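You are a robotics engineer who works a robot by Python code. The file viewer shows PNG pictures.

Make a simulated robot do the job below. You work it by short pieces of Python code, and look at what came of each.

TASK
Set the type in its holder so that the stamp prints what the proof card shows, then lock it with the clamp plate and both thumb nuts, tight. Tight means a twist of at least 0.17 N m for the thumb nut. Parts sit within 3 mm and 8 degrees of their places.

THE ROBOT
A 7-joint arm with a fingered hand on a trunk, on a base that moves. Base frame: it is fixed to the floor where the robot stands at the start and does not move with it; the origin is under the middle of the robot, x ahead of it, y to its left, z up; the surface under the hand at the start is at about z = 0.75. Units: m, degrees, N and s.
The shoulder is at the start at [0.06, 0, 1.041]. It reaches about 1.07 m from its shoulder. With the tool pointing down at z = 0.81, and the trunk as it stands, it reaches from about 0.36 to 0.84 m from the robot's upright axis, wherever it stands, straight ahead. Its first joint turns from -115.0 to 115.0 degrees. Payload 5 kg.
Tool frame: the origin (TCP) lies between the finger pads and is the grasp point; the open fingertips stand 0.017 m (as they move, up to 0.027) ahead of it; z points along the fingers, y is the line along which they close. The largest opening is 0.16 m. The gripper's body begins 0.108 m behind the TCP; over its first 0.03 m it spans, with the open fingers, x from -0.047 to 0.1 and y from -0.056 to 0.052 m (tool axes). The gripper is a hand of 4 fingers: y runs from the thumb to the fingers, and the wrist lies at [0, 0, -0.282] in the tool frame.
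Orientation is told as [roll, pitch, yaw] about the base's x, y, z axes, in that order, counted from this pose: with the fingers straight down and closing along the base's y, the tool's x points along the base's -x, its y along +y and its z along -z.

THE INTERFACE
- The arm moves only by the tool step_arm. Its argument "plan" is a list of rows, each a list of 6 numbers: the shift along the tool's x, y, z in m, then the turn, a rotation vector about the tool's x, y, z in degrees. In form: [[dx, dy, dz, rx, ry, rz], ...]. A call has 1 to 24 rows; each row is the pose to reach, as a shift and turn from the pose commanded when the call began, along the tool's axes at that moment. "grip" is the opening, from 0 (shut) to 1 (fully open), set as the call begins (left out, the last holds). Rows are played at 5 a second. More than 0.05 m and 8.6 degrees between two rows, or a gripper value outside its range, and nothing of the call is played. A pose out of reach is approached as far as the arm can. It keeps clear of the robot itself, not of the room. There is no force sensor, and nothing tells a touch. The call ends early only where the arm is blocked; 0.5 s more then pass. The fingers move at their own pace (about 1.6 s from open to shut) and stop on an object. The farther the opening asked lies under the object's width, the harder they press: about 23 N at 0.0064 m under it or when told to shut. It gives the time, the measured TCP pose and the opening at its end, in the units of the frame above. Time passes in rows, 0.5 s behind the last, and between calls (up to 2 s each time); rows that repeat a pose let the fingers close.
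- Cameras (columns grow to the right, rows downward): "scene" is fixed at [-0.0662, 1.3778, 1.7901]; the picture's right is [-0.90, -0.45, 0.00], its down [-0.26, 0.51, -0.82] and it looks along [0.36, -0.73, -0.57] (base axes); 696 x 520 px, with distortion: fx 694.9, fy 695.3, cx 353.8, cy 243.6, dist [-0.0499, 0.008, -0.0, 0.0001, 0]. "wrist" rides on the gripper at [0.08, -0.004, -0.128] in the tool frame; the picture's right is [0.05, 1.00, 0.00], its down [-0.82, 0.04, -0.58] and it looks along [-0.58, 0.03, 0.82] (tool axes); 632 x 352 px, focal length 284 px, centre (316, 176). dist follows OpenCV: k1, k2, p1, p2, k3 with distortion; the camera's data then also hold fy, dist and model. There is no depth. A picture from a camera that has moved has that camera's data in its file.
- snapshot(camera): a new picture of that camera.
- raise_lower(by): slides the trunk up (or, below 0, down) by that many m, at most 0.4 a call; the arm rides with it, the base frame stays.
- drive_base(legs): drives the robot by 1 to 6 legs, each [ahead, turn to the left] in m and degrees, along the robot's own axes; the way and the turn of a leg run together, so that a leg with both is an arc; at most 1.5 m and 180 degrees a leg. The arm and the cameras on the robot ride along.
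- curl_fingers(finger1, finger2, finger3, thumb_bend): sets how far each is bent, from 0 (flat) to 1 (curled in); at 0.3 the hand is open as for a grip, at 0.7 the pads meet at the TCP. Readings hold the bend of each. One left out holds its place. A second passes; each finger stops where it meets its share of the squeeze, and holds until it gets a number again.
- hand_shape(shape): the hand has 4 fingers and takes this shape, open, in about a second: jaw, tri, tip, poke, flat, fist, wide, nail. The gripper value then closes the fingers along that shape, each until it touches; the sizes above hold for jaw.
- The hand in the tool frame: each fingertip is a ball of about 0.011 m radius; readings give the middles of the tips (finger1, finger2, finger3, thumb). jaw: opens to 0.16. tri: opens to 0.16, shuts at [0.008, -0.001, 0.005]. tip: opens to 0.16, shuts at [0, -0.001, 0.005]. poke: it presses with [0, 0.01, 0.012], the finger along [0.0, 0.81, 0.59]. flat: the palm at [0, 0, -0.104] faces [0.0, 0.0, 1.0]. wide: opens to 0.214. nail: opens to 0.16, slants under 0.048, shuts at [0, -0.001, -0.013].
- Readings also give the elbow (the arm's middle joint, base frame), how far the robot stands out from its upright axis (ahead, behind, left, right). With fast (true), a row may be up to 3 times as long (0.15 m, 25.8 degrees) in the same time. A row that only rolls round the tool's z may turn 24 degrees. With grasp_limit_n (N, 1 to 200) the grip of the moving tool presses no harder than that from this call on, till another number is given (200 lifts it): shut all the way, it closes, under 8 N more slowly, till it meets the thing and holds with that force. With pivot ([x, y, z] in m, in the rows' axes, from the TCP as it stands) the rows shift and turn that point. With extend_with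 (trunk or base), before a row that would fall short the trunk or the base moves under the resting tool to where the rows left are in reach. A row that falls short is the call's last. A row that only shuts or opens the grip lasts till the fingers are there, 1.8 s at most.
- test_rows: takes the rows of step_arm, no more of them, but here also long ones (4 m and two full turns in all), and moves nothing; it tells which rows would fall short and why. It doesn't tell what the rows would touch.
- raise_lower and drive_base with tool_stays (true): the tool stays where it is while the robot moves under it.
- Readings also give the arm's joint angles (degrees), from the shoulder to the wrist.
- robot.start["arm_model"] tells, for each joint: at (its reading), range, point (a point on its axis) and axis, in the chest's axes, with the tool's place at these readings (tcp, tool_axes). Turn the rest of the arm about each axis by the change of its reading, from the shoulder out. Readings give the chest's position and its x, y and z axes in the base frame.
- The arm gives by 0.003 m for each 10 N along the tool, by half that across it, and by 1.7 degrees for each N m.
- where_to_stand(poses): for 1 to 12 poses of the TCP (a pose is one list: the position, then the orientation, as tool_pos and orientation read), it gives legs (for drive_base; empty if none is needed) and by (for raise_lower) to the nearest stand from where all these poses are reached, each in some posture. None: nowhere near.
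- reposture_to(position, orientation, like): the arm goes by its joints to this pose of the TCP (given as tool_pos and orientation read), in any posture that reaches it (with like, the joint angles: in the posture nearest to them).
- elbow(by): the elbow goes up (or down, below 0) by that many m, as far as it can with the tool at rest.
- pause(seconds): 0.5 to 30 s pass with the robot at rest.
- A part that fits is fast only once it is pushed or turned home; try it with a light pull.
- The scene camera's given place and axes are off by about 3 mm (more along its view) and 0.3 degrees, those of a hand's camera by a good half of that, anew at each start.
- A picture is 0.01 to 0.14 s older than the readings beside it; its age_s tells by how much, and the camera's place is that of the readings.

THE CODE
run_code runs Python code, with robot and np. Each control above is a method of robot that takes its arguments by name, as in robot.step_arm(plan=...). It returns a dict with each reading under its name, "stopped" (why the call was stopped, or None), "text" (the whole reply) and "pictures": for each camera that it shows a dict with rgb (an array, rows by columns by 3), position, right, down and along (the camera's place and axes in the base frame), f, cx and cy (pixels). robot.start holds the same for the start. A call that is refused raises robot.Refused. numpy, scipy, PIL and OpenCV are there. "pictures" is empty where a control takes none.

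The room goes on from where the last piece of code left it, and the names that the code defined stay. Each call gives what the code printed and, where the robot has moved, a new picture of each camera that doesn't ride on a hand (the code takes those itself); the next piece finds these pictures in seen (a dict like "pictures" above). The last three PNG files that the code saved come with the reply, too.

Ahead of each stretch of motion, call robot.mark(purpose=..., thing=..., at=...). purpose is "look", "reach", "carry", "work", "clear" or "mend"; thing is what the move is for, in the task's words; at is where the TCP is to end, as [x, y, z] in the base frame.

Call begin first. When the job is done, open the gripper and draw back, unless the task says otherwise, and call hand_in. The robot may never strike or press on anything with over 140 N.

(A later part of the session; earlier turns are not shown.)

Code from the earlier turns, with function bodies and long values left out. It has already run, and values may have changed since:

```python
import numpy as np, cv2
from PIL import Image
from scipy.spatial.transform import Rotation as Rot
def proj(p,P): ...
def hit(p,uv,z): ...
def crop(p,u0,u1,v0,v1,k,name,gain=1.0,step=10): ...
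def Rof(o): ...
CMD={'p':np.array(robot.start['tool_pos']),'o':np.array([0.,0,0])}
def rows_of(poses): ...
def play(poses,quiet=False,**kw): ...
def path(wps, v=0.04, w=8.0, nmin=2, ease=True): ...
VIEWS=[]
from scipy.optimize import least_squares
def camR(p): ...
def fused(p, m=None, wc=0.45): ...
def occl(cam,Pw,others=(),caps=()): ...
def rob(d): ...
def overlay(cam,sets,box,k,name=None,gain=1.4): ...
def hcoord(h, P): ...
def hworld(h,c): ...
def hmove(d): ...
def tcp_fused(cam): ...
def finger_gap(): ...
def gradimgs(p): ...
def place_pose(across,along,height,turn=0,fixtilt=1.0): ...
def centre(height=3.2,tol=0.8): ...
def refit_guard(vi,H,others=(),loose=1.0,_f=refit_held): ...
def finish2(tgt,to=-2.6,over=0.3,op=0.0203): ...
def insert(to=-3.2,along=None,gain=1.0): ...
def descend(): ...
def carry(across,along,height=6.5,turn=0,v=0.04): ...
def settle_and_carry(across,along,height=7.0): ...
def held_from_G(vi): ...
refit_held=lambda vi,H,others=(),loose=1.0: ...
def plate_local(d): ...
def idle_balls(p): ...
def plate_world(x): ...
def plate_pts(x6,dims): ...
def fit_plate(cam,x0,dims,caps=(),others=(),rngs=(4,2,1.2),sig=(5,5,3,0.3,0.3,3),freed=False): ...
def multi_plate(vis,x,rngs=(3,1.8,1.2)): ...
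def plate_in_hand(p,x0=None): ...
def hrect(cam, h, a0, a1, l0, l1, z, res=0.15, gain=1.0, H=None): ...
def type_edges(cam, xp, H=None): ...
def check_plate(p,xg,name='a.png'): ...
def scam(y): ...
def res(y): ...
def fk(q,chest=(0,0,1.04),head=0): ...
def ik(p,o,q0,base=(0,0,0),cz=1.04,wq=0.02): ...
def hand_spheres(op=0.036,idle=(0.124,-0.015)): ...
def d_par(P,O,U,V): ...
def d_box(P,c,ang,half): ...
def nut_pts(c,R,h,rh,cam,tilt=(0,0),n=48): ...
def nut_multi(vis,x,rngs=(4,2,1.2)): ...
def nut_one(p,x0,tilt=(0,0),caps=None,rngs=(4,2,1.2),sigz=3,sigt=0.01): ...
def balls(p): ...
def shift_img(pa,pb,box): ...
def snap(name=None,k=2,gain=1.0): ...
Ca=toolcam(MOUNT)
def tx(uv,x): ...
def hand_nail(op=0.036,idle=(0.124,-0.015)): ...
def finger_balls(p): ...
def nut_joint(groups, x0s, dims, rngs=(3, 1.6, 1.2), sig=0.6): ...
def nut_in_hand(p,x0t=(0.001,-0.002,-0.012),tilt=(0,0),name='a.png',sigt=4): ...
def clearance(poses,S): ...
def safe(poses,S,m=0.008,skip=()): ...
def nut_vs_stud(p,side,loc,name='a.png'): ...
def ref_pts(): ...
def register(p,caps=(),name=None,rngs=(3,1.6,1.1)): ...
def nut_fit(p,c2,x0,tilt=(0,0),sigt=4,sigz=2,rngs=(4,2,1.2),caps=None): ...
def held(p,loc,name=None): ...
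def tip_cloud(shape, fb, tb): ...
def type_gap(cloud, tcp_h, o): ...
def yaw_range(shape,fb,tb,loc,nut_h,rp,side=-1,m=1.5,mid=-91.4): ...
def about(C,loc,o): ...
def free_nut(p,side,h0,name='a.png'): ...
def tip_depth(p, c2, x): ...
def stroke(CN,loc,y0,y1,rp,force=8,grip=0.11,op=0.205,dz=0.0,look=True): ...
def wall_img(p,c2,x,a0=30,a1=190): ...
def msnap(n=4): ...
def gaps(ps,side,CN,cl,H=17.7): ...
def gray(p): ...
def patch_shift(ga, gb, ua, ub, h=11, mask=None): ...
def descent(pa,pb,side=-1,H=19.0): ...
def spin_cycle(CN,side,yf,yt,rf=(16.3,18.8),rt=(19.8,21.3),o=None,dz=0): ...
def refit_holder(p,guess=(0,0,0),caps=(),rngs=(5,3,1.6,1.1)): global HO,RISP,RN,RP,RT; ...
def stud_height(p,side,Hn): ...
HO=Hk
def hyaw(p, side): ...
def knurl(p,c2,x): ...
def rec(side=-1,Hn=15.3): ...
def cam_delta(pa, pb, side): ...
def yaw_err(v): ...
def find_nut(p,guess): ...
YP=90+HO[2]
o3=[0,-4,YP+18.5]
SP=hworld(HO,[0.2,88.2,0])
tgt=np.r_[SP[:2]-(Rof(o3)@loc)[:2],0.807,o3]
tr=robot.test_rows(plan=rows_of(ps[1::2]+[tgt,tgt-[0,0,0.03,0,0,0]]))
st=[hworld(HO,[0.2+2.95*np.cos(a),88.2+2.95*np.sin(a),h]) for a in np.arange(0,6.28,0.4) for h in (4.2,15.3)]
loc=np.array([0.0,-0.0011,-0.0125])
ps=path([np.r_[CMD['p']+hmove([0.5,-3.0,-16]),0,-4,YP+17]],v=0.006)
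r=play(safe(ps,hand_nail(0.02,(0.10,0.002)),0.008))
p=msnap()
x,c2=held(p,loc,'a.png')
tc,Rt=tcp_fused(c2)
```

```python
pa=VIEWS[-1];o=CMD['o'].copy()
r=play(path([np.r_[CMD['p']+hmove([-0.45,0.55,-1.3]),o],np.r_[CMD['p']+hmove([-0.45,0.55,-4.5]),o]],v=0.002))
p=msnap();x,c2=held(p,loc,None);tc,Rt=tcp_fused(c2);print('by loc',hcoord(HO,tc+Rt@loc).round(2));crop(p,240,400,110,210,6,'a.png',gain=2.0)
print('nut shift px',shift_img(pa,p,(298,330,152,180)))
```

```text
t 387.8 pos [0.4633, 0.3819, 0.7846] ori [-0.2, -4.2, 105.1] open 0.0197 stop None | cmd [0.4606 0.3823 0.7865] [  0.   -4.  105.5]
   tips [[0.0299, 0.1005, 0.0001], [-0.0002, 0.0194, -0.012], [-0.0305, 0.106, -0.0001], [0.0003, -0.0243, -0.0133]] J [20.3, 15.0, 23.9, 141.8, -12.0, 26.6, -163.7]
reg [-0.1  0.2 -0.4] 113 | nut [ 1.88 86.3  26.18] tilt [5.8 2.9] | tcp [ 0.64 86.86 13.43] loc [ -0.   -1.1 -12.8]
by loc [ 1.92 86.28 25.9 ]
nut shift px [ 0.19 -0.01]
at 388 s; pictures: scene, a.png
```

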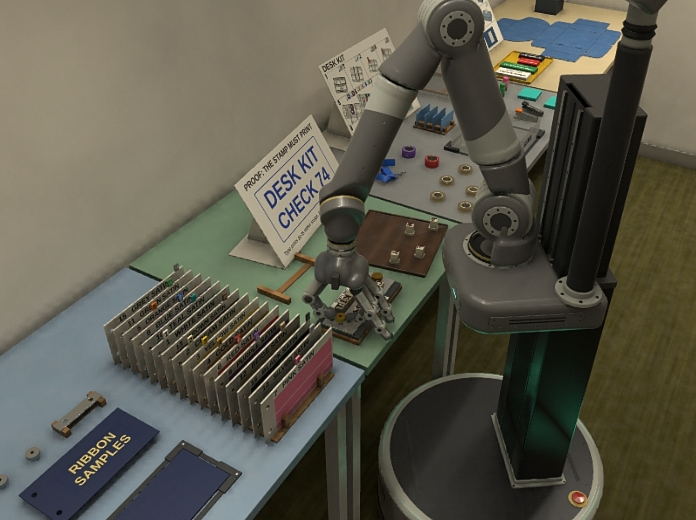

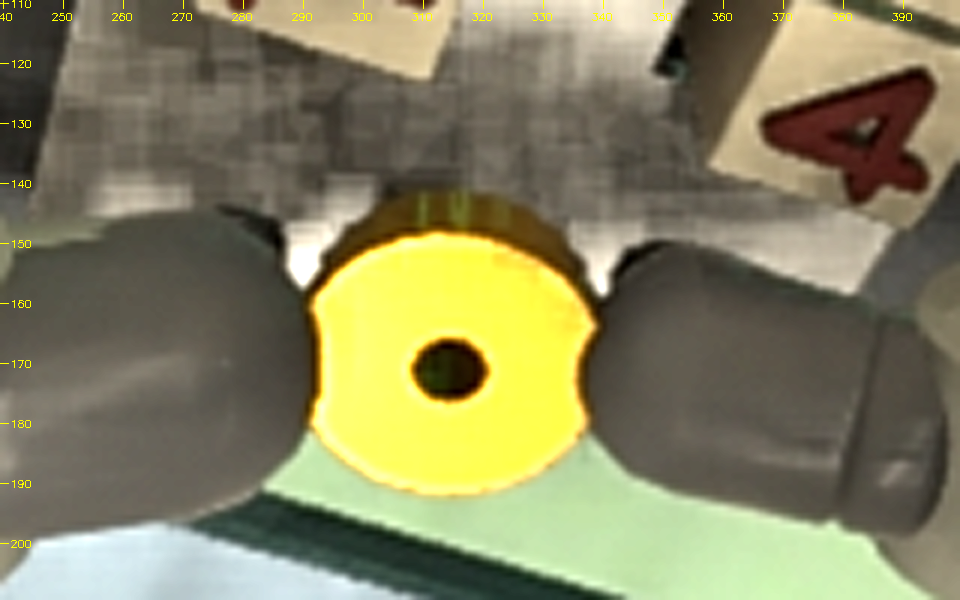

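```python
pa=VIEWS[-1]
r=play([np.r_[CMD['p']+hmove([-0.5,0.7,0.6]),o],np.r_[CMD['p']+hmove([-1.1,1.6,0.2]),o]])
p=msnap();x,c2=held(p,loc,None);tc,Rt=tcp_fused(c2);print('by loc',hcoord(HO,tc+Rt@loc).round(2));crop(p,240,400,110,210,6,'a.png',gain=1.6)
print('nut shift px',shift_img(pa,p,(298,330,152,180)))
```

```text
t 388.5 pos [0.4605, 0.3842, 0.7854] ori [-0.2, -4.2, 105.1] open 0.0197 stop None | cmd [0.4595 0.3839 0.7867] [  0.   -4.  105.5]
   tips [[0.0299, 0.1005, 0.0001], [-0.0002, 0.0194, -0.012], [-0.0305, 0.106, -0.0001], [0.0003, -0.0243, -0.0133]] J [20.0, 14.9, 24.0, 141.9, -12.0, 26.6, -163.4]
reg [-0.3  0.6  0.6] 126 | nut [-0.35 88.61 24.88] tilt [-0.9  0.3] | tcp [-1.49 88.75 12.88] loc [ -0.4  -1.1 -12. ]
by loc [-0.21 88.17 25.35]
nut shift px [-0.    0.11]
at 389 s; pictures: scene, a.png
```

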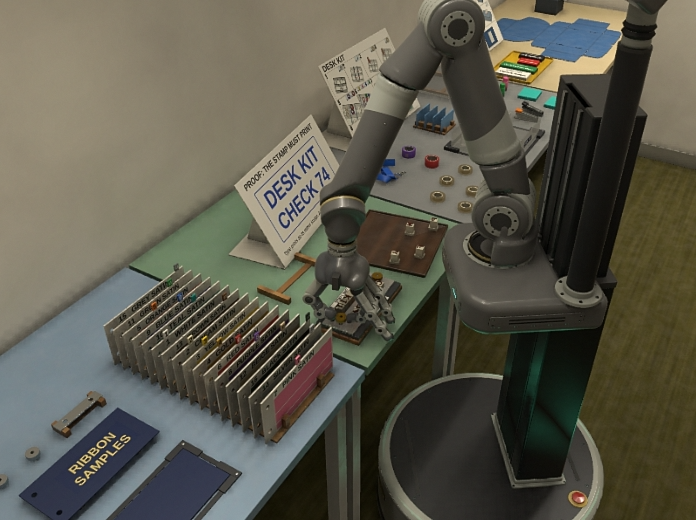

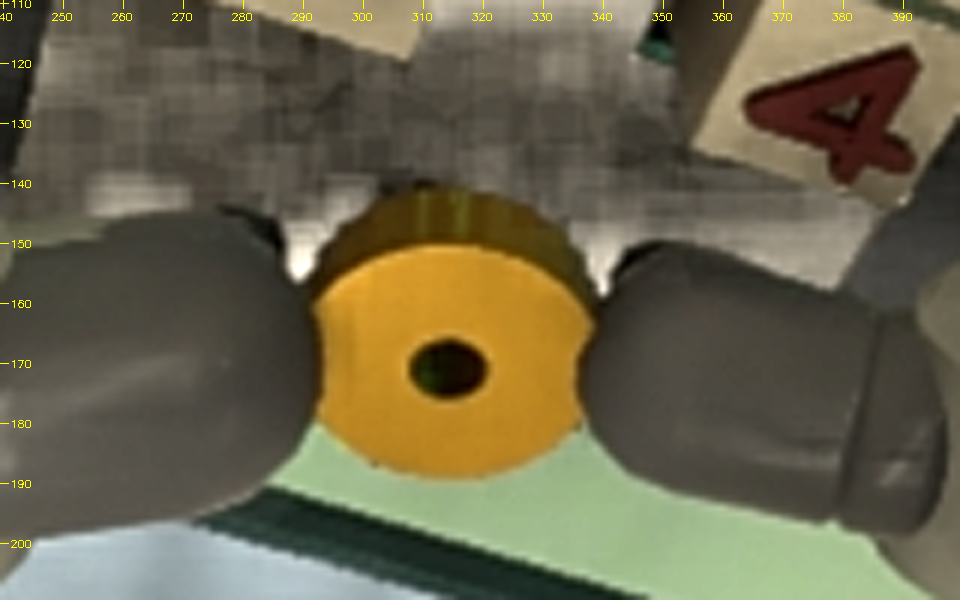

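```python
pa=VIEWS[-1]
r=play(path([np.r_[CMD['p']+hmove([0.25,0,-6.0]),o]],v=0.002))
p=msnap();x,c2=held(p,loc,None);tc,Rt=tcp_fused(c2);print('by loc',hcoord(HO,tc+Rt@loc).round(2));crop(p,240,400,110,210,6,'a.png',gain=1.6)
print('nut shift px',shift_img(pa,p,(298,330,152,180)))
```

```text
t 389.7 pos [0.4595, 0.3843, 0.7787] ori [-0.1, -4.3, 105.1] open 0.02 stop None | cmd [0.4598 0.3839 0.7807] [  0.   -4.  105.5]
   tips [[0.0299, 0.1005, 0.0001], [-0.0002, 0.0194, -0.012], [-0.0305, 0.106, -0.0001], [0.0003, -0.0243, -0.0133]] J [19.4, 16.0, 23.4, 141.8, -12.6, 25.5, -162.3]
reg [-0.4 -0.1  0.5] 121 | nut [ 0.3  88.43 19.75] tilt [-0.2 -0.2] | tcp [-1.26 89.44  7.06] loc [  0.5  -1.2 -12.8]
by loc [ 0.03 88.85 19.53]
nut shift px [-0.37  0.18]
at 390 s; pictures: scene, a.png
```

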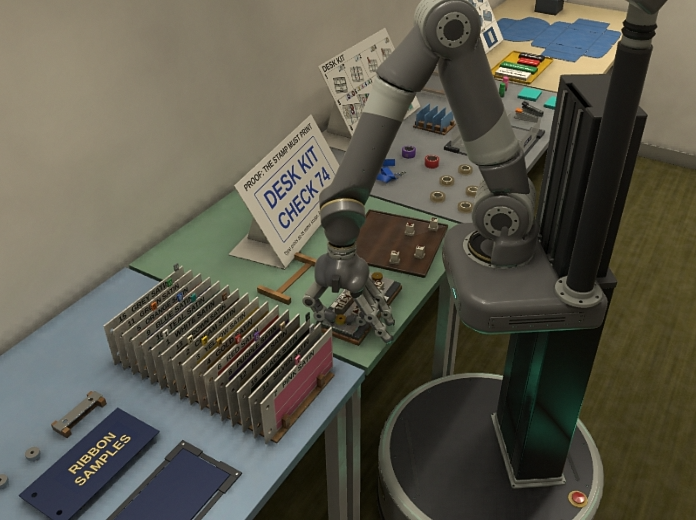

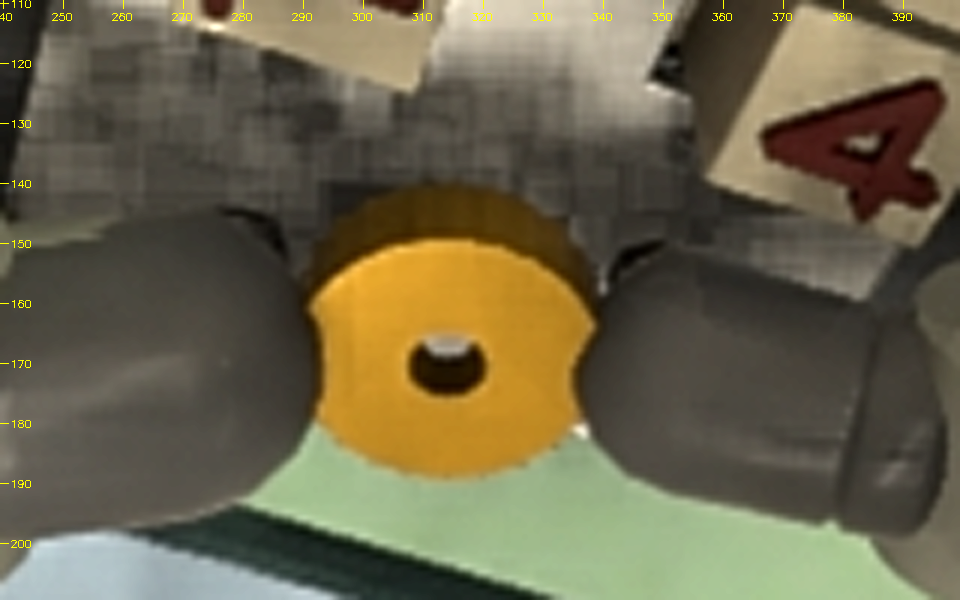

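```python
robot.mark(purpose='work',thing='thumb nut',at=[float(SP[0]),float(SP[1]),0.778])
loc=np.array([0.0005,-0.0012,-0.0126])
CP=CMD['p']+Rof(CMD['o'])@loc+hmove([0.1,-0.3,-0.8]);print(CP,hworld(HO,[0.26,88.5,20]))
print(yaw_range('nail',[0,19.4,-12],[0,-24.3,-13.8],loc*1e3,19.3,(0,-4),side=1,mid=YP))
ps=[about(CP,loc,[0,-4,YP+t]) for t in (15,8.5,1,-6.5,-12,-15)]
r=play(safe(ps,hand_nail(0.02,(0.10,0.002)),0.006));assert not r['stopped']
p=msnap();x,c2=held(p,loc,None);print('depth',round(tip_depth(p,c2,x),2));pH=p
CP=CP+[0,0,0.0003];CP[2]=0.7923
OP=[0.5,0,YP]
def loop_rows(C,s=0.0,dz=0.0,bf=19.3,bt=21.8):
    return spin_cycle(C,1,27.2,-29.0,rf=(16.3-0.5*s,bf),rt=(19.8-s,bt),o=OP,dz=dz)
ps=loop_rows(CP,dz=0.0003);home=ps[-1];cl=tip_cloud('nail',np.array([0,27,-11.9]),np.array([0,-28.8,-14.0]));print(gaps(ps,1,CP,cl));safe(ps,hand_nail(0.033),0.008)
cur=np.r_[CMD['p'],CMD['o']]
r=play([cur]+[cur+(home-cur)*f for f in (0.3,0.7,1.0)],grip=0.205)
p=msnap();x,c2,hl=free_nut(p,1,19.3,None);print('depth',round(tip_depth(p,c2,x),2))
Image.fromarray(np.hstack([crop(q,260,370,100,205,5,None,gain=1.3,step=0) for q in (pH,p)])).save('a.png')
```

```text
[0.46140692 0.38262429 0.79243443] [0.46220062 0.38419553 0.7915    ]
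[np.float64(19.0), np.float64(-16.0)]
{'card': 0.1904, 'strut': 0.2958, 'foot': 0.1904, 'rack': 0.047, 'wall': 0.4857, 'rest': 0.0805, 'tray': 0.1688, 'spares': 0.1749, 'table': 0.0123}
t 391.3 pos [0.4614, 0.3825, 0.7787] ori [-0.1, -4.2, 73.0] open 0.02 stop None | cmd [0.4606 0.3843 0.7799] [ 0.  -4.  73.5]
   tips [[0.0311, 0.1009, 0.002], [0.0009, 0.0202, -0.0115], [-0.0305, 0.106, -0.0001], [-0.0005, -0.0227, -0.014]] J [9.9, 14.5, 14.4, 143.2, -8.9, 22.5, -131.2]
reg [ 0.1  0.1 -0.9] 117 | nut [-0.26 87.47 21.26] tilt [0.1 0.2] | tcp [-0.39 88.11  8.36] loc [ -0.4  -0.3 -12.9]
depth 3.77
[6.  5.1]
{'card': 0.1831, 'strut': 0.293, 'foot': 0.1831, 'rack': 0.0334, 'wall': 0.4566, 'rest': 0.0669, 'tray': 0.1757, 'spares': 0.1794, 'table': 0.0233}
t 393.4 pos [0.4637, 0.3769, 0.7792] ori [0.2, -0.1, 88.2] open 0.033 stop None | cmd [0.4621 0.3771 0.7806] [ 0.5  0.  88.5]
   tips [[0.031, 0.1239, -0.0145], [0.0003, 0.0271, -0.0124], [-0.031, 0.1235, -0.0128], [-0.0003, -0.0285, -0.0142]] J [10.1, 15.9, 15.6, 140.8, -16.9, 28.1, -141.1]
reg [-0.4 -0.3  1.1] 148 | nut [ 0.21 88.65 19.45] top on axis 20.05 tilt [ 0.1 -0.2] | nut in tool [ -6.1   1.9 -13. ]
depth 3.81
at 393 s; pictures: scene, a.png
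```

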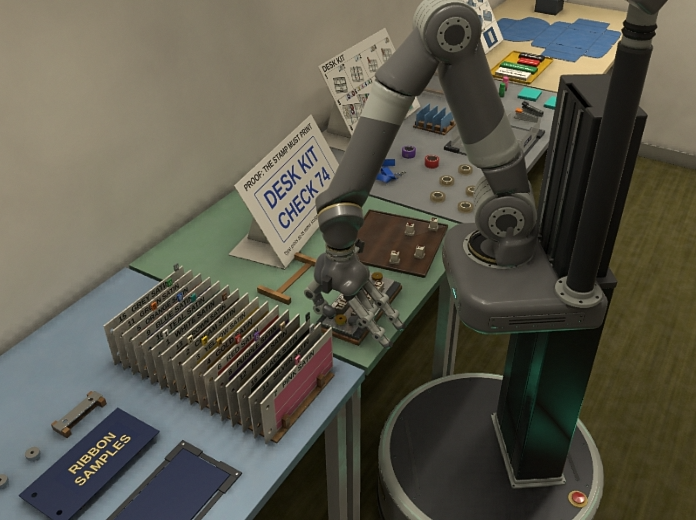

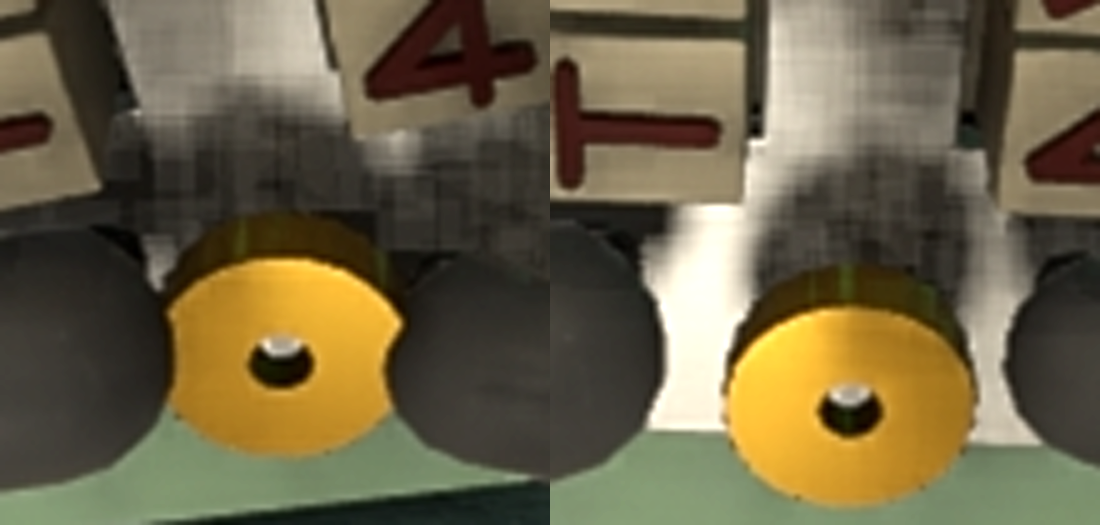

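```python
CP[:2]+=[-0.0007,0.0002]
def descent(pa,pb,side=-1,H=19.0,c2b=None):
    ca=register(pa,[(hworld(HO,[0.2,88.2*side,15]),0.0135)])[0];cb=fused(pb) if c2b is None else c2b;ga,gb=gray(pa),gray(pb)
    P=np.array([hworld(HO,[a,l*side,23.5]) for a in (-20,20) for l in (57,41,25,9)]);ua=proj(ca,P);keep=[];ub=[]
    for k in range(len(P)):
        if ua[k,1]<20 or ua[k,1]>330: continue
        try: u,cc=patch_shift(ga,gb,ua[k],proj(cb,P[k]),13)
        except Exception: continue
        if cc>0.9: keep.append(k);ub.append(u)
    if len(keep)<3: return None
    P=P[keep];ub=np.array(ub)
    def cam(y):
        q=dict(cb);Rc=Rot.from_rotvec(y[3:],degrees=True).as_matrix()@camR(cb);q.update(position=cb['position']+y[:3]*1e-3,right=Rc[:,0],down=Rc[:,1],along=Rc[:,2]);return q
    s=least_squares(lambda y:np.r_[((proj(cam(y),P)-ub)/0.1).ravel(),y[:3]/2,y[3:]/0.08],np.zeros(6));c2=cam(s.x)
    N=hworld(HO,[0.2,88.2*side,H])*1e3;out=[]
    for p_,c_ in ((pa,ca),(pb,c2)):
        x,_=nut_fit(p_,c_,N,sigt=0.3,sigz=0.01);hz=hcoord(HO,x[:3]*1e-3);cp=hcoord(HO,c_['position'])
        d=(cp-hz)[:2];e=np.array([0.2,88.2*side])-hz[:2];out.append(hz[2]+(e@d)/(d@d)*(cp[2]-hz[2]))
    return round(float(out[1]-out[0]),2),len(P),round(float(np.abs(s.fun[:-6]).mean()*0.1),2),s.x[:3].round(1)
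pics=[VIEWS[-1]];Hn=19.3
def run_loops(n,stop=0.45):
    global Hn
    for k in range(n):
        s=max(0,17.8-Hn)*0.25
        r=play(loop_rows(CP,s),quiet=True);assert not r['stopped']
        p=msnap();x,c2,hl=free_nut(p,1,Hn,None);d=descent(pics[-1],p,1,Hn);pics.append(p)
        if d is None: print('holder moved?');break
        Hn+=d[0];dep=tip_depth(p,c2,x)
        print(r['t'],'descent',d,'H',round(Hn,2),'depth',round(dep,2),'tcp z',hcoord(HO,tcp_fused(c2)[0])[2].round(1),'J',r['joint angles'])
        if d[0]>-0.1 or np.abs(d[3][:2]).max()>1.8 or dep<stop: break
run_loops(3)
Image.fromarray(np.hstack([crop(q,265,365,100,205,3,None,gain=1.3,step=0) for q in pics[-4:]])).save('a.png')
```

```text
reg [-0.4  0.3  0.9] 152 | nut [ 0.34 88.67 19.04] top on axis 19.67 tilt [ 0.5 -0. ] | nut in tool [ -6.3  -1.  -13.1]
397.1 descent (-0.64, 5, 0.69, array([ 0.8, -0.1, -1.7])) H 18.66 depth 3.2 tcp z 5.9 J [10.4, 15.8, 16.2, 141.1, -17.2, 27.9, -140.3]
reg [-0.2  0.5  1.3] 152 | nut [ 0.2  88.54 18.85] top on axis 19.31 tilt [0.2 0.1] | nut in tool [ -4.7   0.8 -13.6]
400.8 descent (-0.64, 5, 0.58, array([ 0.6, -0.3, -2.3])) H 18.02 depth 3.17 tcp z 5.2 J [10.8, 16.2, 16.7, 140.8, -17.8, 28.0, -139.7]
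reg [-0.3 -0.2  1.3] 146 | nut [ 0.27 88.45 18.65] top on axis 18.99 tilt [ 0.2 -0.1] | nut in tool [ -7.8   0.9 -12.4]
404.5 descent (-0.47, 6, 0.49, array([-0.1,  1. , -1. ])) H 17.55 depth 2.69 tcp z 6.2 J [11.9, 15.9, 17.3, 141.0, -18.0, 28.1, -140.0]
at 404 s; pictures: scene, a.png
```

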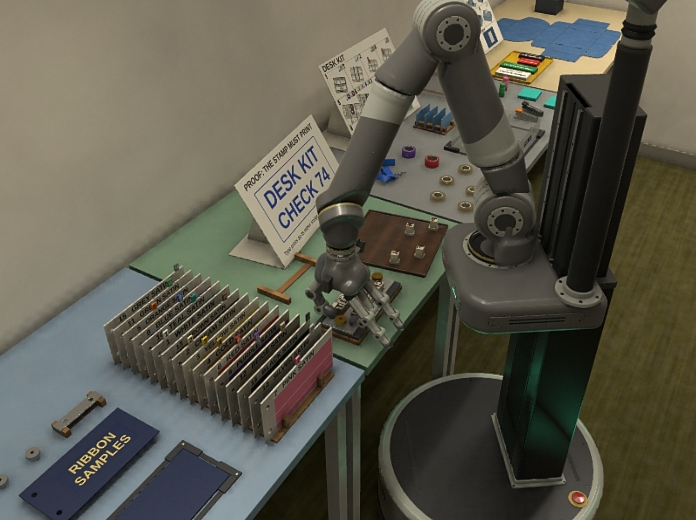

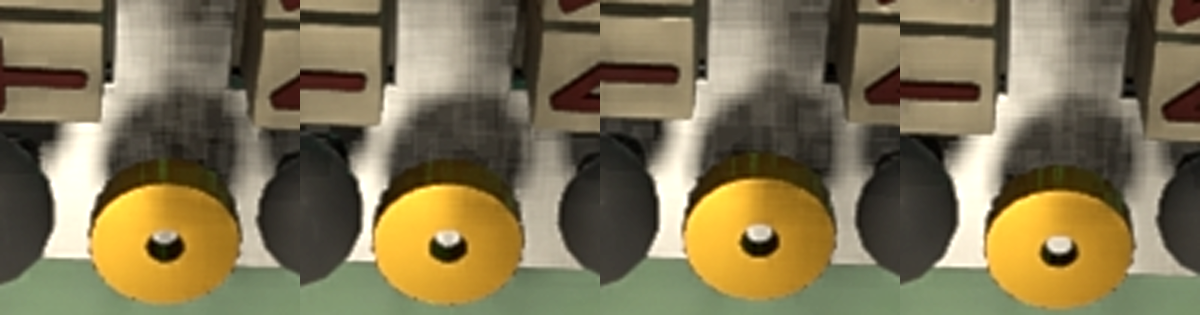

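```python
Hn=18.0
def run_loops(n,stop=0.45):
    global Hn
    for k in range(n):
        s=max(0,17.8-Hn)*0.25
        r=play(loop_rows(CP,s,dz=0.0002),quiet=True);assert not r['stopped']
        p=msnap();x,c2,hl=free_nut(p,1,Hn,None);pics.append(p);y=hyaw(p,1)
        dep=tip_depth(p,c2,x)
        if dep<1.3: dep=(dep-stud_height(p,1,Hn))/2
        Hn=15.3+dep
        print(r['t'],'depth',round(dep,2),'holder',y.round(1),'tcp z',hcoord(HO,tcp_fused(c2)[0])[2].round(1))
        if np.abs(y[:2]).max()>1.4 or dep<stop: break
run_loops(8)
Image.fromarray(np.hstack([crop(q,265,365,100,205,3,None,gain=1.3,step=0) for q in pics[-4:]])).save('a.png')
```

```text
reg [-0.2 -0.4  0.7] 156 | nut [ 0.28 88.3  18.29] top on axis 18.43 tilt [ 0.4 -0. ] | nut in tool [ -5.3   1.4 -10.6]
408.1 depth 2.06 holder [-0.1 -0.4  0.7 -0.1] tcp z 7.6
reg [-0.5 -0.2 -0.7] 136 | nut [-0.26 88.3  18.34] top on axis 18.47 tilt [0.3 0.2] | nut in tool [ -4.5  -0.  -12.6]
411.8 depth 1.92 holder [-0.5 -0.2 -0.6 -0. ] tcp z 5.7
reg [ 0.4  0.4 -0.9] 141 | nut [-0.13 87.35 19.11] top on axis 17.95 tilt [0.1 0. ] | nut in tool [ -5.8   1.3 -11.4]
415.5 depth 1.63 holder [ 0.3  0.2 -0.  -0.4] tcp z 7.7
reg [ 0.   0.3 -0.4] 128 | nut [ 0.27 87.54 18.02] top on axis 17.11 tilt [0.3 0.1] | nut in tool [ -5.6   1.6 -10.6]
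reg [ 0.   0.3 -0.4] 128 | nut [ 0.27 87.54 18.02] top on axis 17.11 tilt [0.3 0.1] | nut in tool [ -5.6   1.6 -10.6]
419.0 depth 1.03 holder [ 0.3  0.2 -0.  -0.5] tcp z 7.4
reg [ 0.3  0.4 -1. ] 146 | nut [-0.13 87.45 18.14] top on axis 17.11 tilt [ 0.5 -0. ] | nut in tool [ -6.5   0.9 -10.2]
reg [ 0.3  0.4 -1. ] 146 | nut [-0.13 87.45 18.14] top on axis 17.11 tilt [ 0.5 -0. ] | nut in tool [ -6.5   0.9 -10.2]
422.8 depth 0.49 holder [ 0.5  0.3 -1.  -0.1] tcp z 8.0
reg [-0.   0.4  0.6] 153 | nut [ 0.34 88.18 16.59] top on axis 16.57 tilt [ 0.4 -0.1] | nut in tool [-4.9  0.8 -9.6]
reg [-0.   0.4  0.6] 153 | nut [ 0.34 88.18 16.59] top on axis 16.57 tilt [ 0.4 -0.1] | nut in tool [-4.9  0.8 -9.6]
426.5 depth 0.29 holder [ 0.1  0.4  0.6 -0.2] tcp z 6.9
at 426 s; pictures: scene, a.png
```

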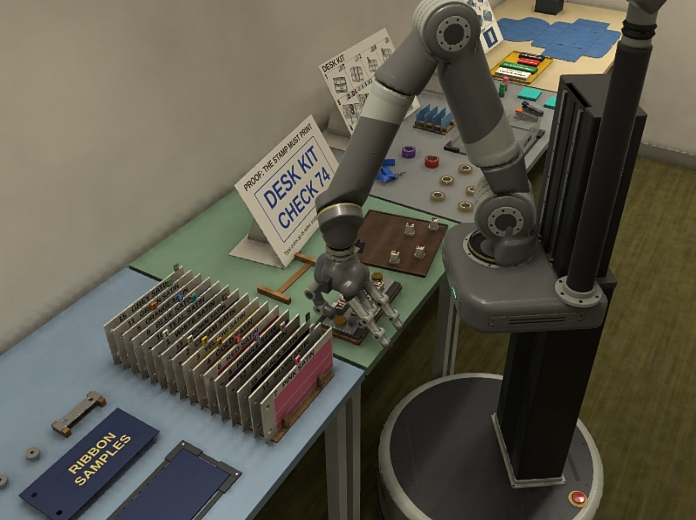

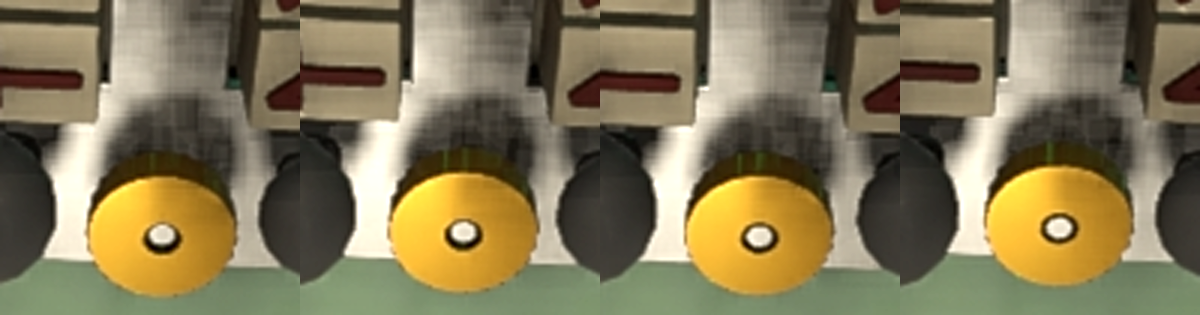

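```python
run_loops(1)
y=hyaw(VIEWS[-1],1)
assert np.abs(y[:2]).max()<1.4
loc=np.array([0.0,-0.0013,-0.012]);CT=CP.copy();CT[2]=0.7898
print(yaw_range('nail',[0,17.5,-12],[0,-23,-14.3],[0,-1.3,-11.5],15.3,(0,0),side=1,mid=YP))
rows=[];pics=[]
cur=np.r_[CMD['p'],CMD['o']];a=about(CT+[0,0,0.0006],loc,[0.2,0,YP+17.5])
r=play(safe([cur+(a-cur)*f for f in (0.3,0.7,1.0)],hand_nail(0.033),0.008),quiet=True);rec(1)
def tight_stroke(steps=(7,-4,-14.5),C=None):
    C=CT if C is None else C
    r=play([np.r_[CMD['p'],CMD['o']]],quiet=True,grip=0.0,grasp_limit_n=200)
    for th in steps:
        y0=CMD['o'][2];n=int(np.ceil(abs(y0-YP-th)/7.5))
        r=play([about(C,loc,[0.2,0,y_]) for y_ in np.linspace(y0,YP+th,n+1)[1:]],quiet=True);assert not r['stopped'];rec(1)
    pa=pics[-1]
    r=play([np.r_[CMD['p'],CMD['o']]],quiet=True,grip=0.205);rec(1)
    print('spring-back',cam_delta(pa,pics[-1],1),'tip over top',stud_height(pics[-1],1,15.3))
tight_stroke()
Image.fromarray(np.vstack(rows)).save('a.png')
Image.fromarray(np.vstack([np.hstack([crop(q,265,365,120,200,6,None,gain=1.5,step=0) for q in pics[k:k+2]]) for k in (1,3)])).save('b.png')
```

```text
reg [-0.1 -0.5 -0.1] 129 | nut [-0.12 87.36 17.75] top on axis 16.57 tilt [0.4 0.1] | nut in tool [-4.7  1.3 -9.2]
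reg [-0.1 -0.5 -0.1] 129 | nut [-0.12 87.36 17.75] top on axis 16.57 tilt [0.4 0.1] | nut in tool [-4.7  1.3 -9.2]
430.2 depth -0.18 holder [-0.  -0.5 -0.  -0.1] tcp z 8.6
[np.float64(18.0), np.float64(-15.5)]
{'card': 0.1974, 'strut': 0.2986, 'foot': 0.1974, 'rack': 0.0541, 'wall': 0.4803, 'rest': 0.0782, 'tray': 0.1599, 'spares': 0.1788, 'table': 0.0213}
Traceback (most recent call last):
  File "code163", line 22, in rec
    p=msnap();x,c2,_=free_nut(p,side,Hn,None);d=c2['position']-x[:3]*1e-3;ac=90 if d[1]>0 else -90
                     ~~~~~~~~^^^^^^^^^^^^^^^^
  File "code152", line 10, in free_nut
    x,uv=nut_fit(p,c2,n0*1e3,sigt=2);tc,Rt=tcp_fused(c2);nh=hcoord(HO,x[:3]*1e-3)
                                           ~~~~~~~~~^^^^
  File "code26", line 5, in tcp_fused
    Ca=toolcam(MOUNT);Rca=camR(Ca)@Rot.from_rotvec([0.07,-0.02,0],degrees=True).as_matrix()
  File "code10", line 6, in toolcam
    q=dict(CT);q['tool_pos']=np.zeros(3);return adj(q,m)
TypeError: cannot convert dictionary update sequence element #0 to a sequence
at 431 s; pictures: scene
```

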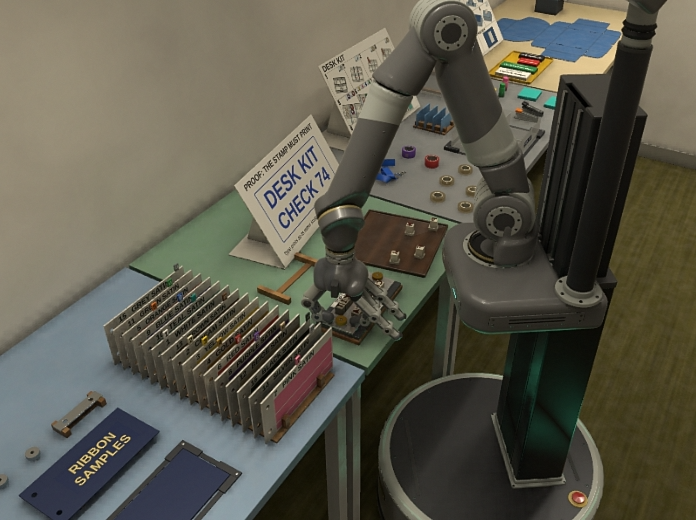

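```python
CTG=CT.copy();CA_FIXED=dict(Ca)
def toolcam(m): return dict(CA_FIXED)
print(CA_FIXED['position'])
rows=[];pics=[];rec(1)
crop(pics[-1],230,400,90,210,6,'a.png',gain=1.3);
```

```text
[ 0.07954622 -0.00449257 -0.12816383]
reg [0.6 0.4 0.6] 82 | nut [ 0.32 86.02 15.91] top on axis 12.47 tilt [-0.7  0.4] | nut in tool [  0.8  -1.  -11.9]
   cmd yaw 106.0 read 105.8 holder turn 0.37 knurl (9.9, 2.67) open 0.0324 [[-0.5, 27.3, -10.8], [0.0, -28.5, -14.3]]
at 431 s; pictures: a.png
```

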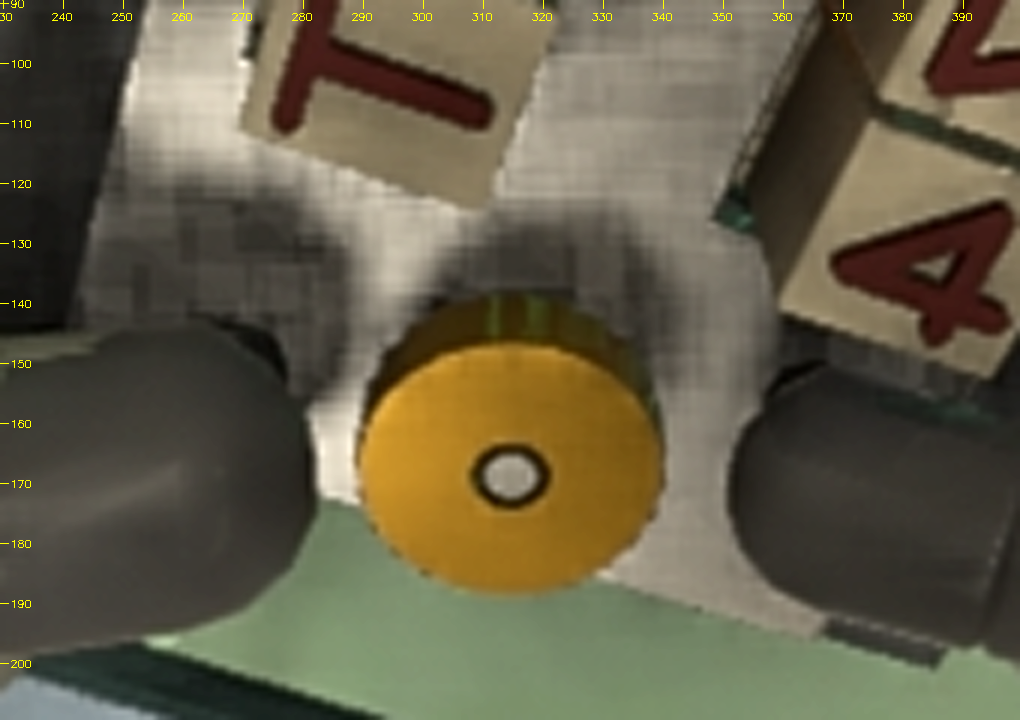

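```python
HOb=HO.copy();y=refit_holder(pics[-1],(0,-1.5,0),caps=[(hworld(HO,[0.2,86.5,12]),0.0135)])
tc,Rt=tcp_fused(fused(pics[-1]));print('tcp error',((tc-CMD['p'])*1e3).round(1),'stud',hworld(HO,[0.26,88.4,0]),'CTG',CTG)
rows=[];pics=[];rec(1)
```

```text
holder [460.05 293.89  -1.56 771.69] moved [ 0.51 -1.85 -0.01] 117
tcp error [ 2.2  0.2 -2.2] stud [0.46272666 0.38224989 0.7715    ] CTG [0.46070692 0.38282429 0.7898    ]
reg [ 0.  -0.   0.4] 131 | nut [ 0.34 88.34 16.05] top on axis 16.28 tilt [-0.5  0.2] | nut in tool [  0.7  -1.  -11.7]
   cmd yaw 106.0 read 105.8 holder turn -0.11 knurl (9.8, 2.73) open 0.0324 [[-0.5, 27.3, -10.8], [0.0, -28.5, -14.3]]
at 431 s; pictures: none, as the robot has not moved
```

```python
CTG[:2]=[0.4610,0.3824];CTG[2]=0.7894
def tight_stroke(steps=(7,-4,-14.5),C=None):
    C=CTG if C is None else C
    r=play([np.r_[CMD['p'],CMD['o']]],quiet=True,grip=0.0,grasp_limit_n=200)
    for th in steps:
        y0=CMD['o'][2];n=int(np.ceil(abs(y0-YP-th)/7.5))
        r=play([about(C,loc,[0.2,0,y_]) for y_ in np.linspace(y0,YP+th,n+1)[1:]],quiet=True);assert not r['stopped'];rec(1)
    pa=pics[-1]
    r=play([np.r_[CMD['p'],CMD['o']]],quiet=True,grip=0.205);rec(1)
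    print('spring-back',cam_delta(pa,pics[-1],1),'tip over top',stud_height(pics[-1],1,15.3))
tight_stroke()
Image.fromarray(np.vstack(rows)).save('a.png')
Image.fromarray(np.vstack([np.hstack([crop(q,265,365,120,200,6,None,gain=1.5,step=0) for q in pics[k:k+2]]) for k in (1,3)])).save('b.png')
```

```text
reg [-0.5  0.6 -0.6] 112 | nut [-0.53 88.49 16.12] top on axis 16.56 tilt [ 0.5 -0.3] | nut in tool [  0.3  -1.4 -11.5]
   cmd yaw 95.5 read 95.3 holder turn -0.05 knurl (0.1, 2.48) open 0.018 [[0.5, 18.0, -11.6], [0.0, -23.1, -15.6]]
reg [-0.7  0.4 -0.5] 110 | nut [-0.19 88.14 17.08] top on axis 16.99 tilt [0.9 0.1] | nut in tool [  0.5  -1.3 -12. ]
   cmd yaw 84.5 read 84.2 holder turn -0.04 knurl (7.5, 2.42) open 0.0179 [[0.5, 18.0, -11.6], [0.0, -23.1, -15.6]]
reg [ 0.4  0.4 -0.5] 122 | nut [-0.46 88.2  17.07] top on axis 17.07 tilt [ 0.5 -0. ] | nut in tool [  1.8  -1.4 -10.8]
   cmd yaw 74.0 read 73.4 holder turn 0.09 knurl (8.0, 2.56) open 0.017 [[-0.2, 16.2, -11.3], [0.0, -23.1, -15.6]]
reg [-0.1  0.8 -0.7] 124 | nut [-0.44 88.02 17.4 ] top on axis 17.13 tilt [ 0.4 -0.1] | nut in tool [  0.7  -1.5 -12.4]
   cmd yaw 74.0 read 73.5 holder turn -0.04 knurl (8.0, 2.23) open 0.0335 [[-0.3, 27.3, -11.7], [0.3, -29.5, -13.0]]
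reg [-0.1  0.8 -0.7] 124 | nut [-0.44 88.02 17.4 ] top on axis 17.13 tilt [ 0.4 -0.1] | nut in tool [  0.7  -1.5 -12.4]
spring-back (array([-0.47, -1.14, -1.42, -0.1 ,  0.07,  0.28]), 7, np.float64(0.064)) tip over top 0.1
at 436 s; pictures: scene, a.png, b.png
```

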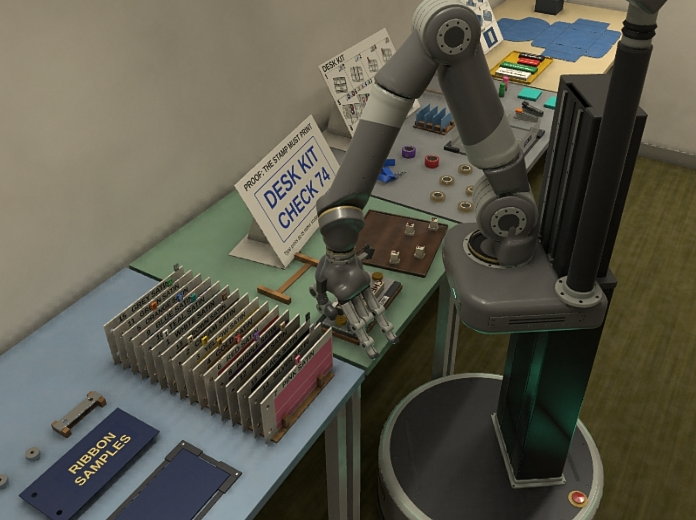

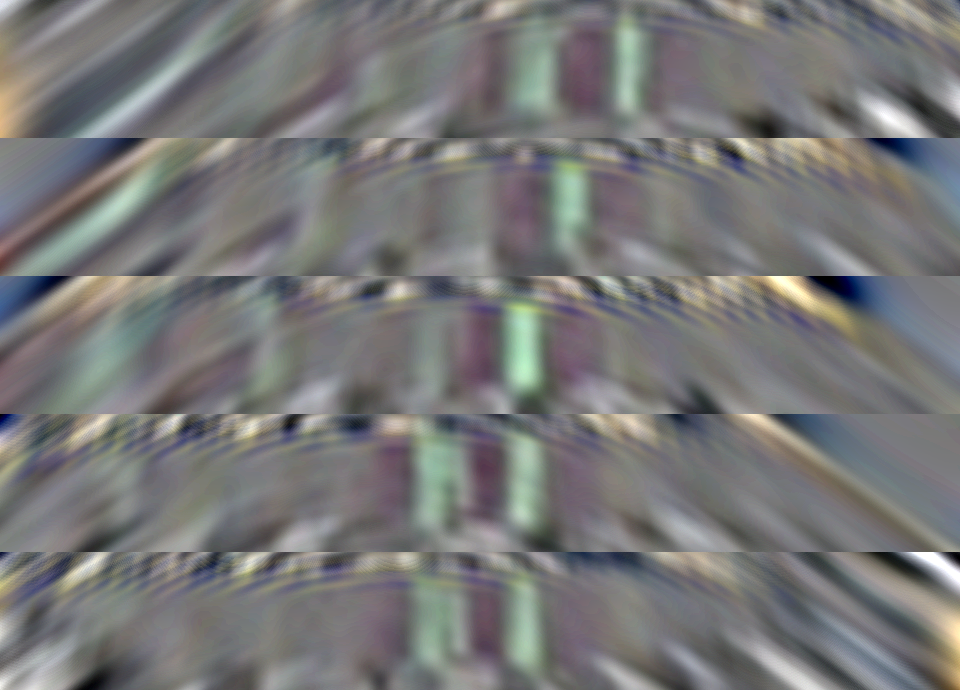

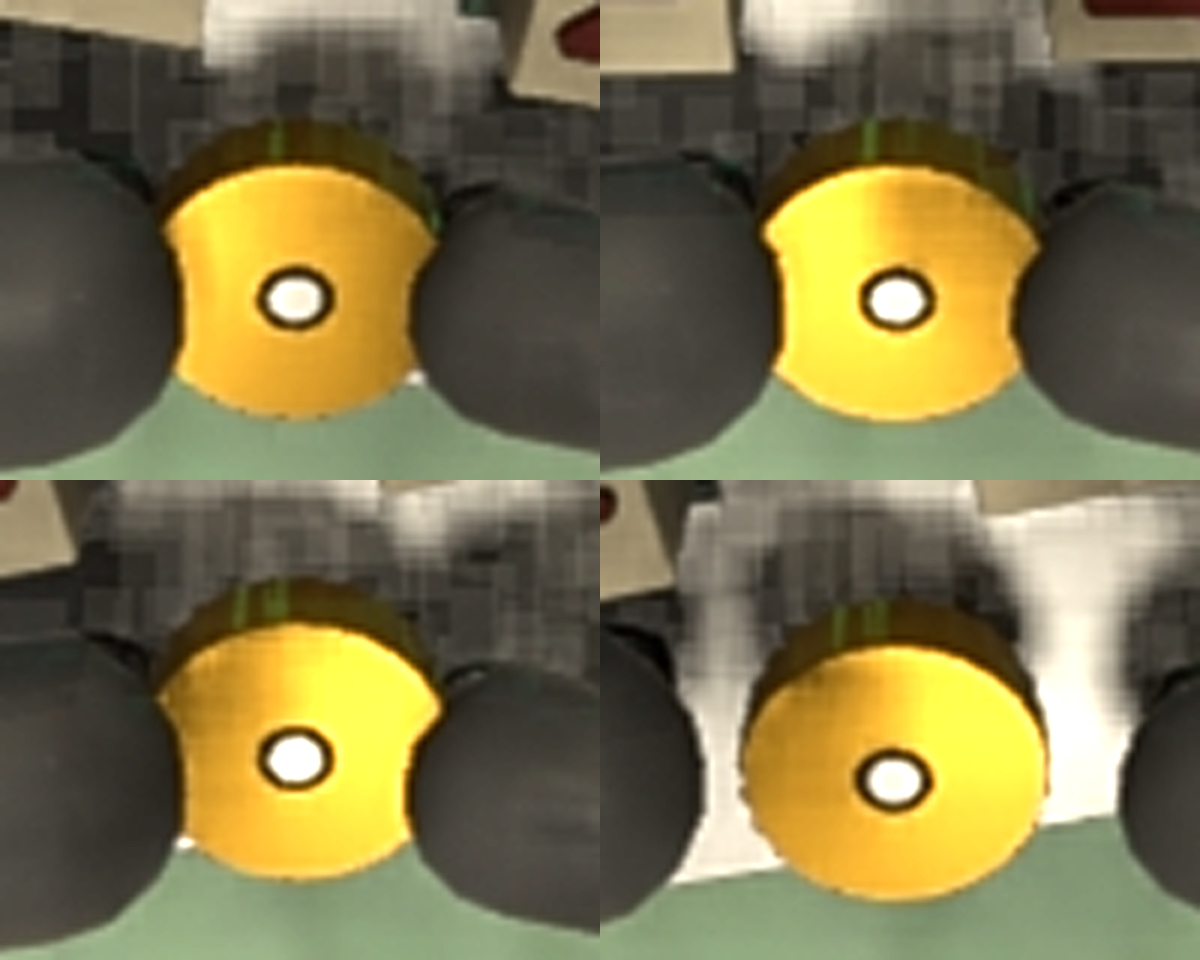

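```python
def cam_delta2(pa,pb,side,verbose=True):
    ca=register(pa,[(hworld(HO,[0.2,88.2*side,15]),0.0135)])[0];ga,gb=gray(pa),gray(pb)
    P=[hworld(HO,[a,l*side,22.5]) for a in (-28,-20,-12,12,20,28) for l in (64,56,48,40,32,24,16)]+[hworld(HO,[a,l*side,0.3]) for a in (-52,-45,-38,38,45,52) for l in (40,30,20,8)]
    P=np.array(P);ua=proj(ca,P);keep=[];ub=[]
    caps=[(a,b+0.008) for a,b in finger_balls(pa)+finger_balls(pb)];hid=occl(ca,P,(),caps)
    gx,gy=cv2.Sobel(cv2.GaussianBlur(ga,(0,0),1),cv2.CV_32F,1,0),cv2.Sobel(cv2.GaussianBlur(ga,(0,0),1),cv2.CV_32F,0,1)
    for k in range(len(P)):
        u,v=ua[k]
        if hid[k] or v<16 or v>330 or u<16 or u>615: continue
        sl=np.s_[int(v)-8:int(v)+9,int(u)-8:int(u)+9];J=np.c_[gx[sl].ravel(),gy[sl].ravel()]
        if np.linalg.eigvalsh(J.T@J)[0]<8: continue
        try: w,cc=patch_shift(ga,gb,ua[k],ua[k],8)
        except Exception: continue
        if cc>0.95: keep.append(k);ub.append(w)
    P=P[keep];ub=np.array(ub);c0=hworld(HO,[0.2,88.2*side,15])
    def cam(y):
        Rr=Rot.from_rotvec(y[3:],degrees=True).as_matrix();q=dict(ca);Rc=Rr@camR(ca);q.update(position=c0+Rr@(ca['position']-c0)+y[:3]*1e-3,right=Rc[:,0],down=Rc[:,1],along=Rc[:,2]);return q
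    y=least_squares(lambda y:np.r_[((proj(cam(y),P)-ub)/0.3).ravel(),y[:3]/2,y[3:5]/0.2,y[5]/1],np.zeros(6)).x
    s=least_squares(lambda y:np.r_[rob(((proj(cam(y),P)-ub)/0.1).ravel()),y[:3]/2,y[3:5]/0.2,y[5]/1],y)
    return s.x.round(2),len(P),'median residual',round(float(np.median(np.abs(proj(cam(s.x),P)-ub))),3)
print(cam_delta2(pics[-2],pics[-1],1),[np.round(yaw_err(q),2) for q in pics])
Hk=HO.copy();HO=HOb.copy();RP,RT,RN,RISP=ref_pts()
for i in (200,205,209): print(i,VIEWS[i]['opening'],VIEWS[i+1]['opening'],cam_delta2(VIEWS[i],VIEWS[i+1],-1))
HO=Hk;RP,RT,RN,RISP=ref_pts()
Image.fromarray(np.vstack([crop(q,130,560,0,200,2,None,gain=1.3,step=20) for q in pics[-2:]])).save('a.png')
```

```text
(array([-0.47, -1.26, -1.17, -0.12, -0.02,  0.25]), 22, 'median residual', 0.069) [array([-0.15, -0.17]), array([-0.15, -0.19]), array([-0.25, -0.36]), array([-0.55, -0.63]), array([-0.45, -0.41])]
200 0.0169 0.0328 (array([-0.86, -0.35, -1.05, -0.05,  0.06, -0.33]), 35, 'median residual', 0.09)
205 0.016 0.0332 (array([ 0.41, -0.73, -0.19, -0.21, -0.23, -0.38]), 31, 'median residual', 0.084)
209 0.017 0.0372 (array([ 0.24,  0.28, -1.67, -0.07, -0.13, -0.44]), 28, 'median residual', 0.096)
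at 436 s; pictures: a.png
```

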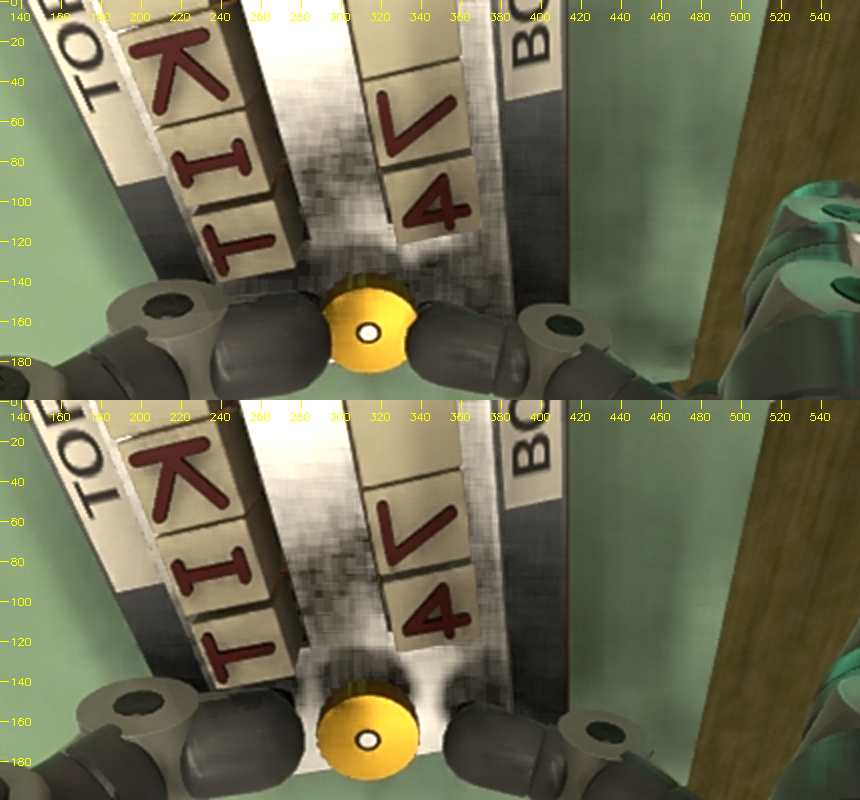

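```python
CTG[1]-=0.0007;CTG[2]=0.7888
rows=[];pics=[]
r=play([about(CTG+[0,0,0.0012],loc,[0.2,0,YP+t]) for t in (-10,-2,6,13,17)],quiet=True);rec(1)
def tight_stroke(steps=(7,-4,-14.5),C=None):
    C=CTG if C is None else C
    r=play([np.r_[CMD['p'],CMD['o']]],quiet=True,grip=0.0,grasp_limit_n=200)
    for th in steps:
        y0=CMD['o'][2];n=int(np.ceil(abs(y0-YP-th)/7.5))
        r=play([about(C,loc,[0.2,0,y_]) for y_ in np.linspace(y0,YP+th,n+1)[1:]],quiet=True);assert not r['stopped'];rec(1);print('   J',r['joint angles'])
    pa=pics[-1]
    r=play([np.r_[CMD['p'],CMD['o']]],quiet=True,grip=0.205);rec(1);print('   J',r['joint angles'])
    print('spring-back',cam_delta2(pa,pics[-1],1),[np.round(np.mean(yaw_err(q)),2) for q in pics])
tight_stroke((3,-10))
Image.fromarray(np.vstack(rows)).save('a.png')
Image.fromarray(np.vstack([np.hstack([crop(q,265,365,120,200,6,None,gain=1.5,step=0) for q in pics[k:k+2]]) for k in (0,2)])).save('b.png')
```

```text
reg [ 0.4 -0.5  1.2] 110 | nut [-0.62 88.32 16.09] top on axis 16.27 tilt [-0.6  0.3] | nut in tool [  0.8  -0.8 -11.3]
   cmd yaw 105.5 read 105.1 holder turn -0.17 knurl (7.6, 3.98) open 0.0335 [[-0.3, 27.3, -11.7], [0.3, -29.5, -13.0]]
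reg [-0.5  0.8 -0.2] 110 | nut [-0.46 88.2  16.78] top on axis 16.79 tilt [0.3 0. ] | nut in tool [  0.5  -1.5 -11.6]
   cmd yaw 91.5 read 91.4 holder turn 0.12 knurl (4.2, 3.22) open 0.0172 [[0.6, 16.9, -13.0], [-0.2, -22.9, -14.8]]
   J [10.2, 16.4, 17.1, 141.0, -19.0, 27.2, -140.5]
reg [-0.6  0.6 -0.1] 114 | nut [-0.39 88.03 17.38] top on axis 17.14 tilt [ 0.7 -0.2] | nut in tool [  0.2  -1.3 -11.1]
   cmd yaw 78.5 read 78.8 holder turn 0.06 knurl (10.4, 2.31) open 0.0169 [[0.6, 16.9, -13.0], [-0.4, -22.2, -15.6]]
   J [8.2, 16.0, 14.7, 141.1, -16.5, 26.9, -130.3]
reg [-0.3  0.7  0.6] 131 | nut [ 0.26 88.17 16.02] top on axis 15.98 tilt [ 0.4 -0.3] | nut in tool [  0.2  -0.8 -13.4]
   cmd yaw 78.5 read 78.2 holder turn -0.14 knurl (10.6, 2.62) open 0.0333 [[0.0, 28.1, -11.8], [-0.1, -29.4, -14.4]]
   J [8.2, 16.4, 14.5, 141.0, -16.4, 26.8, -129.9]
spring-back (array([ 0.41, -0.36, -1.75,  0.03,  0.19, -0.62]), 24, 'median residual', 0.058) [np.float64(-0.42), np.float64(-0.07), np.float64(0.27), np.float64(-0.26)]
at 442 s; pictures: scene, a.png, b.png
```

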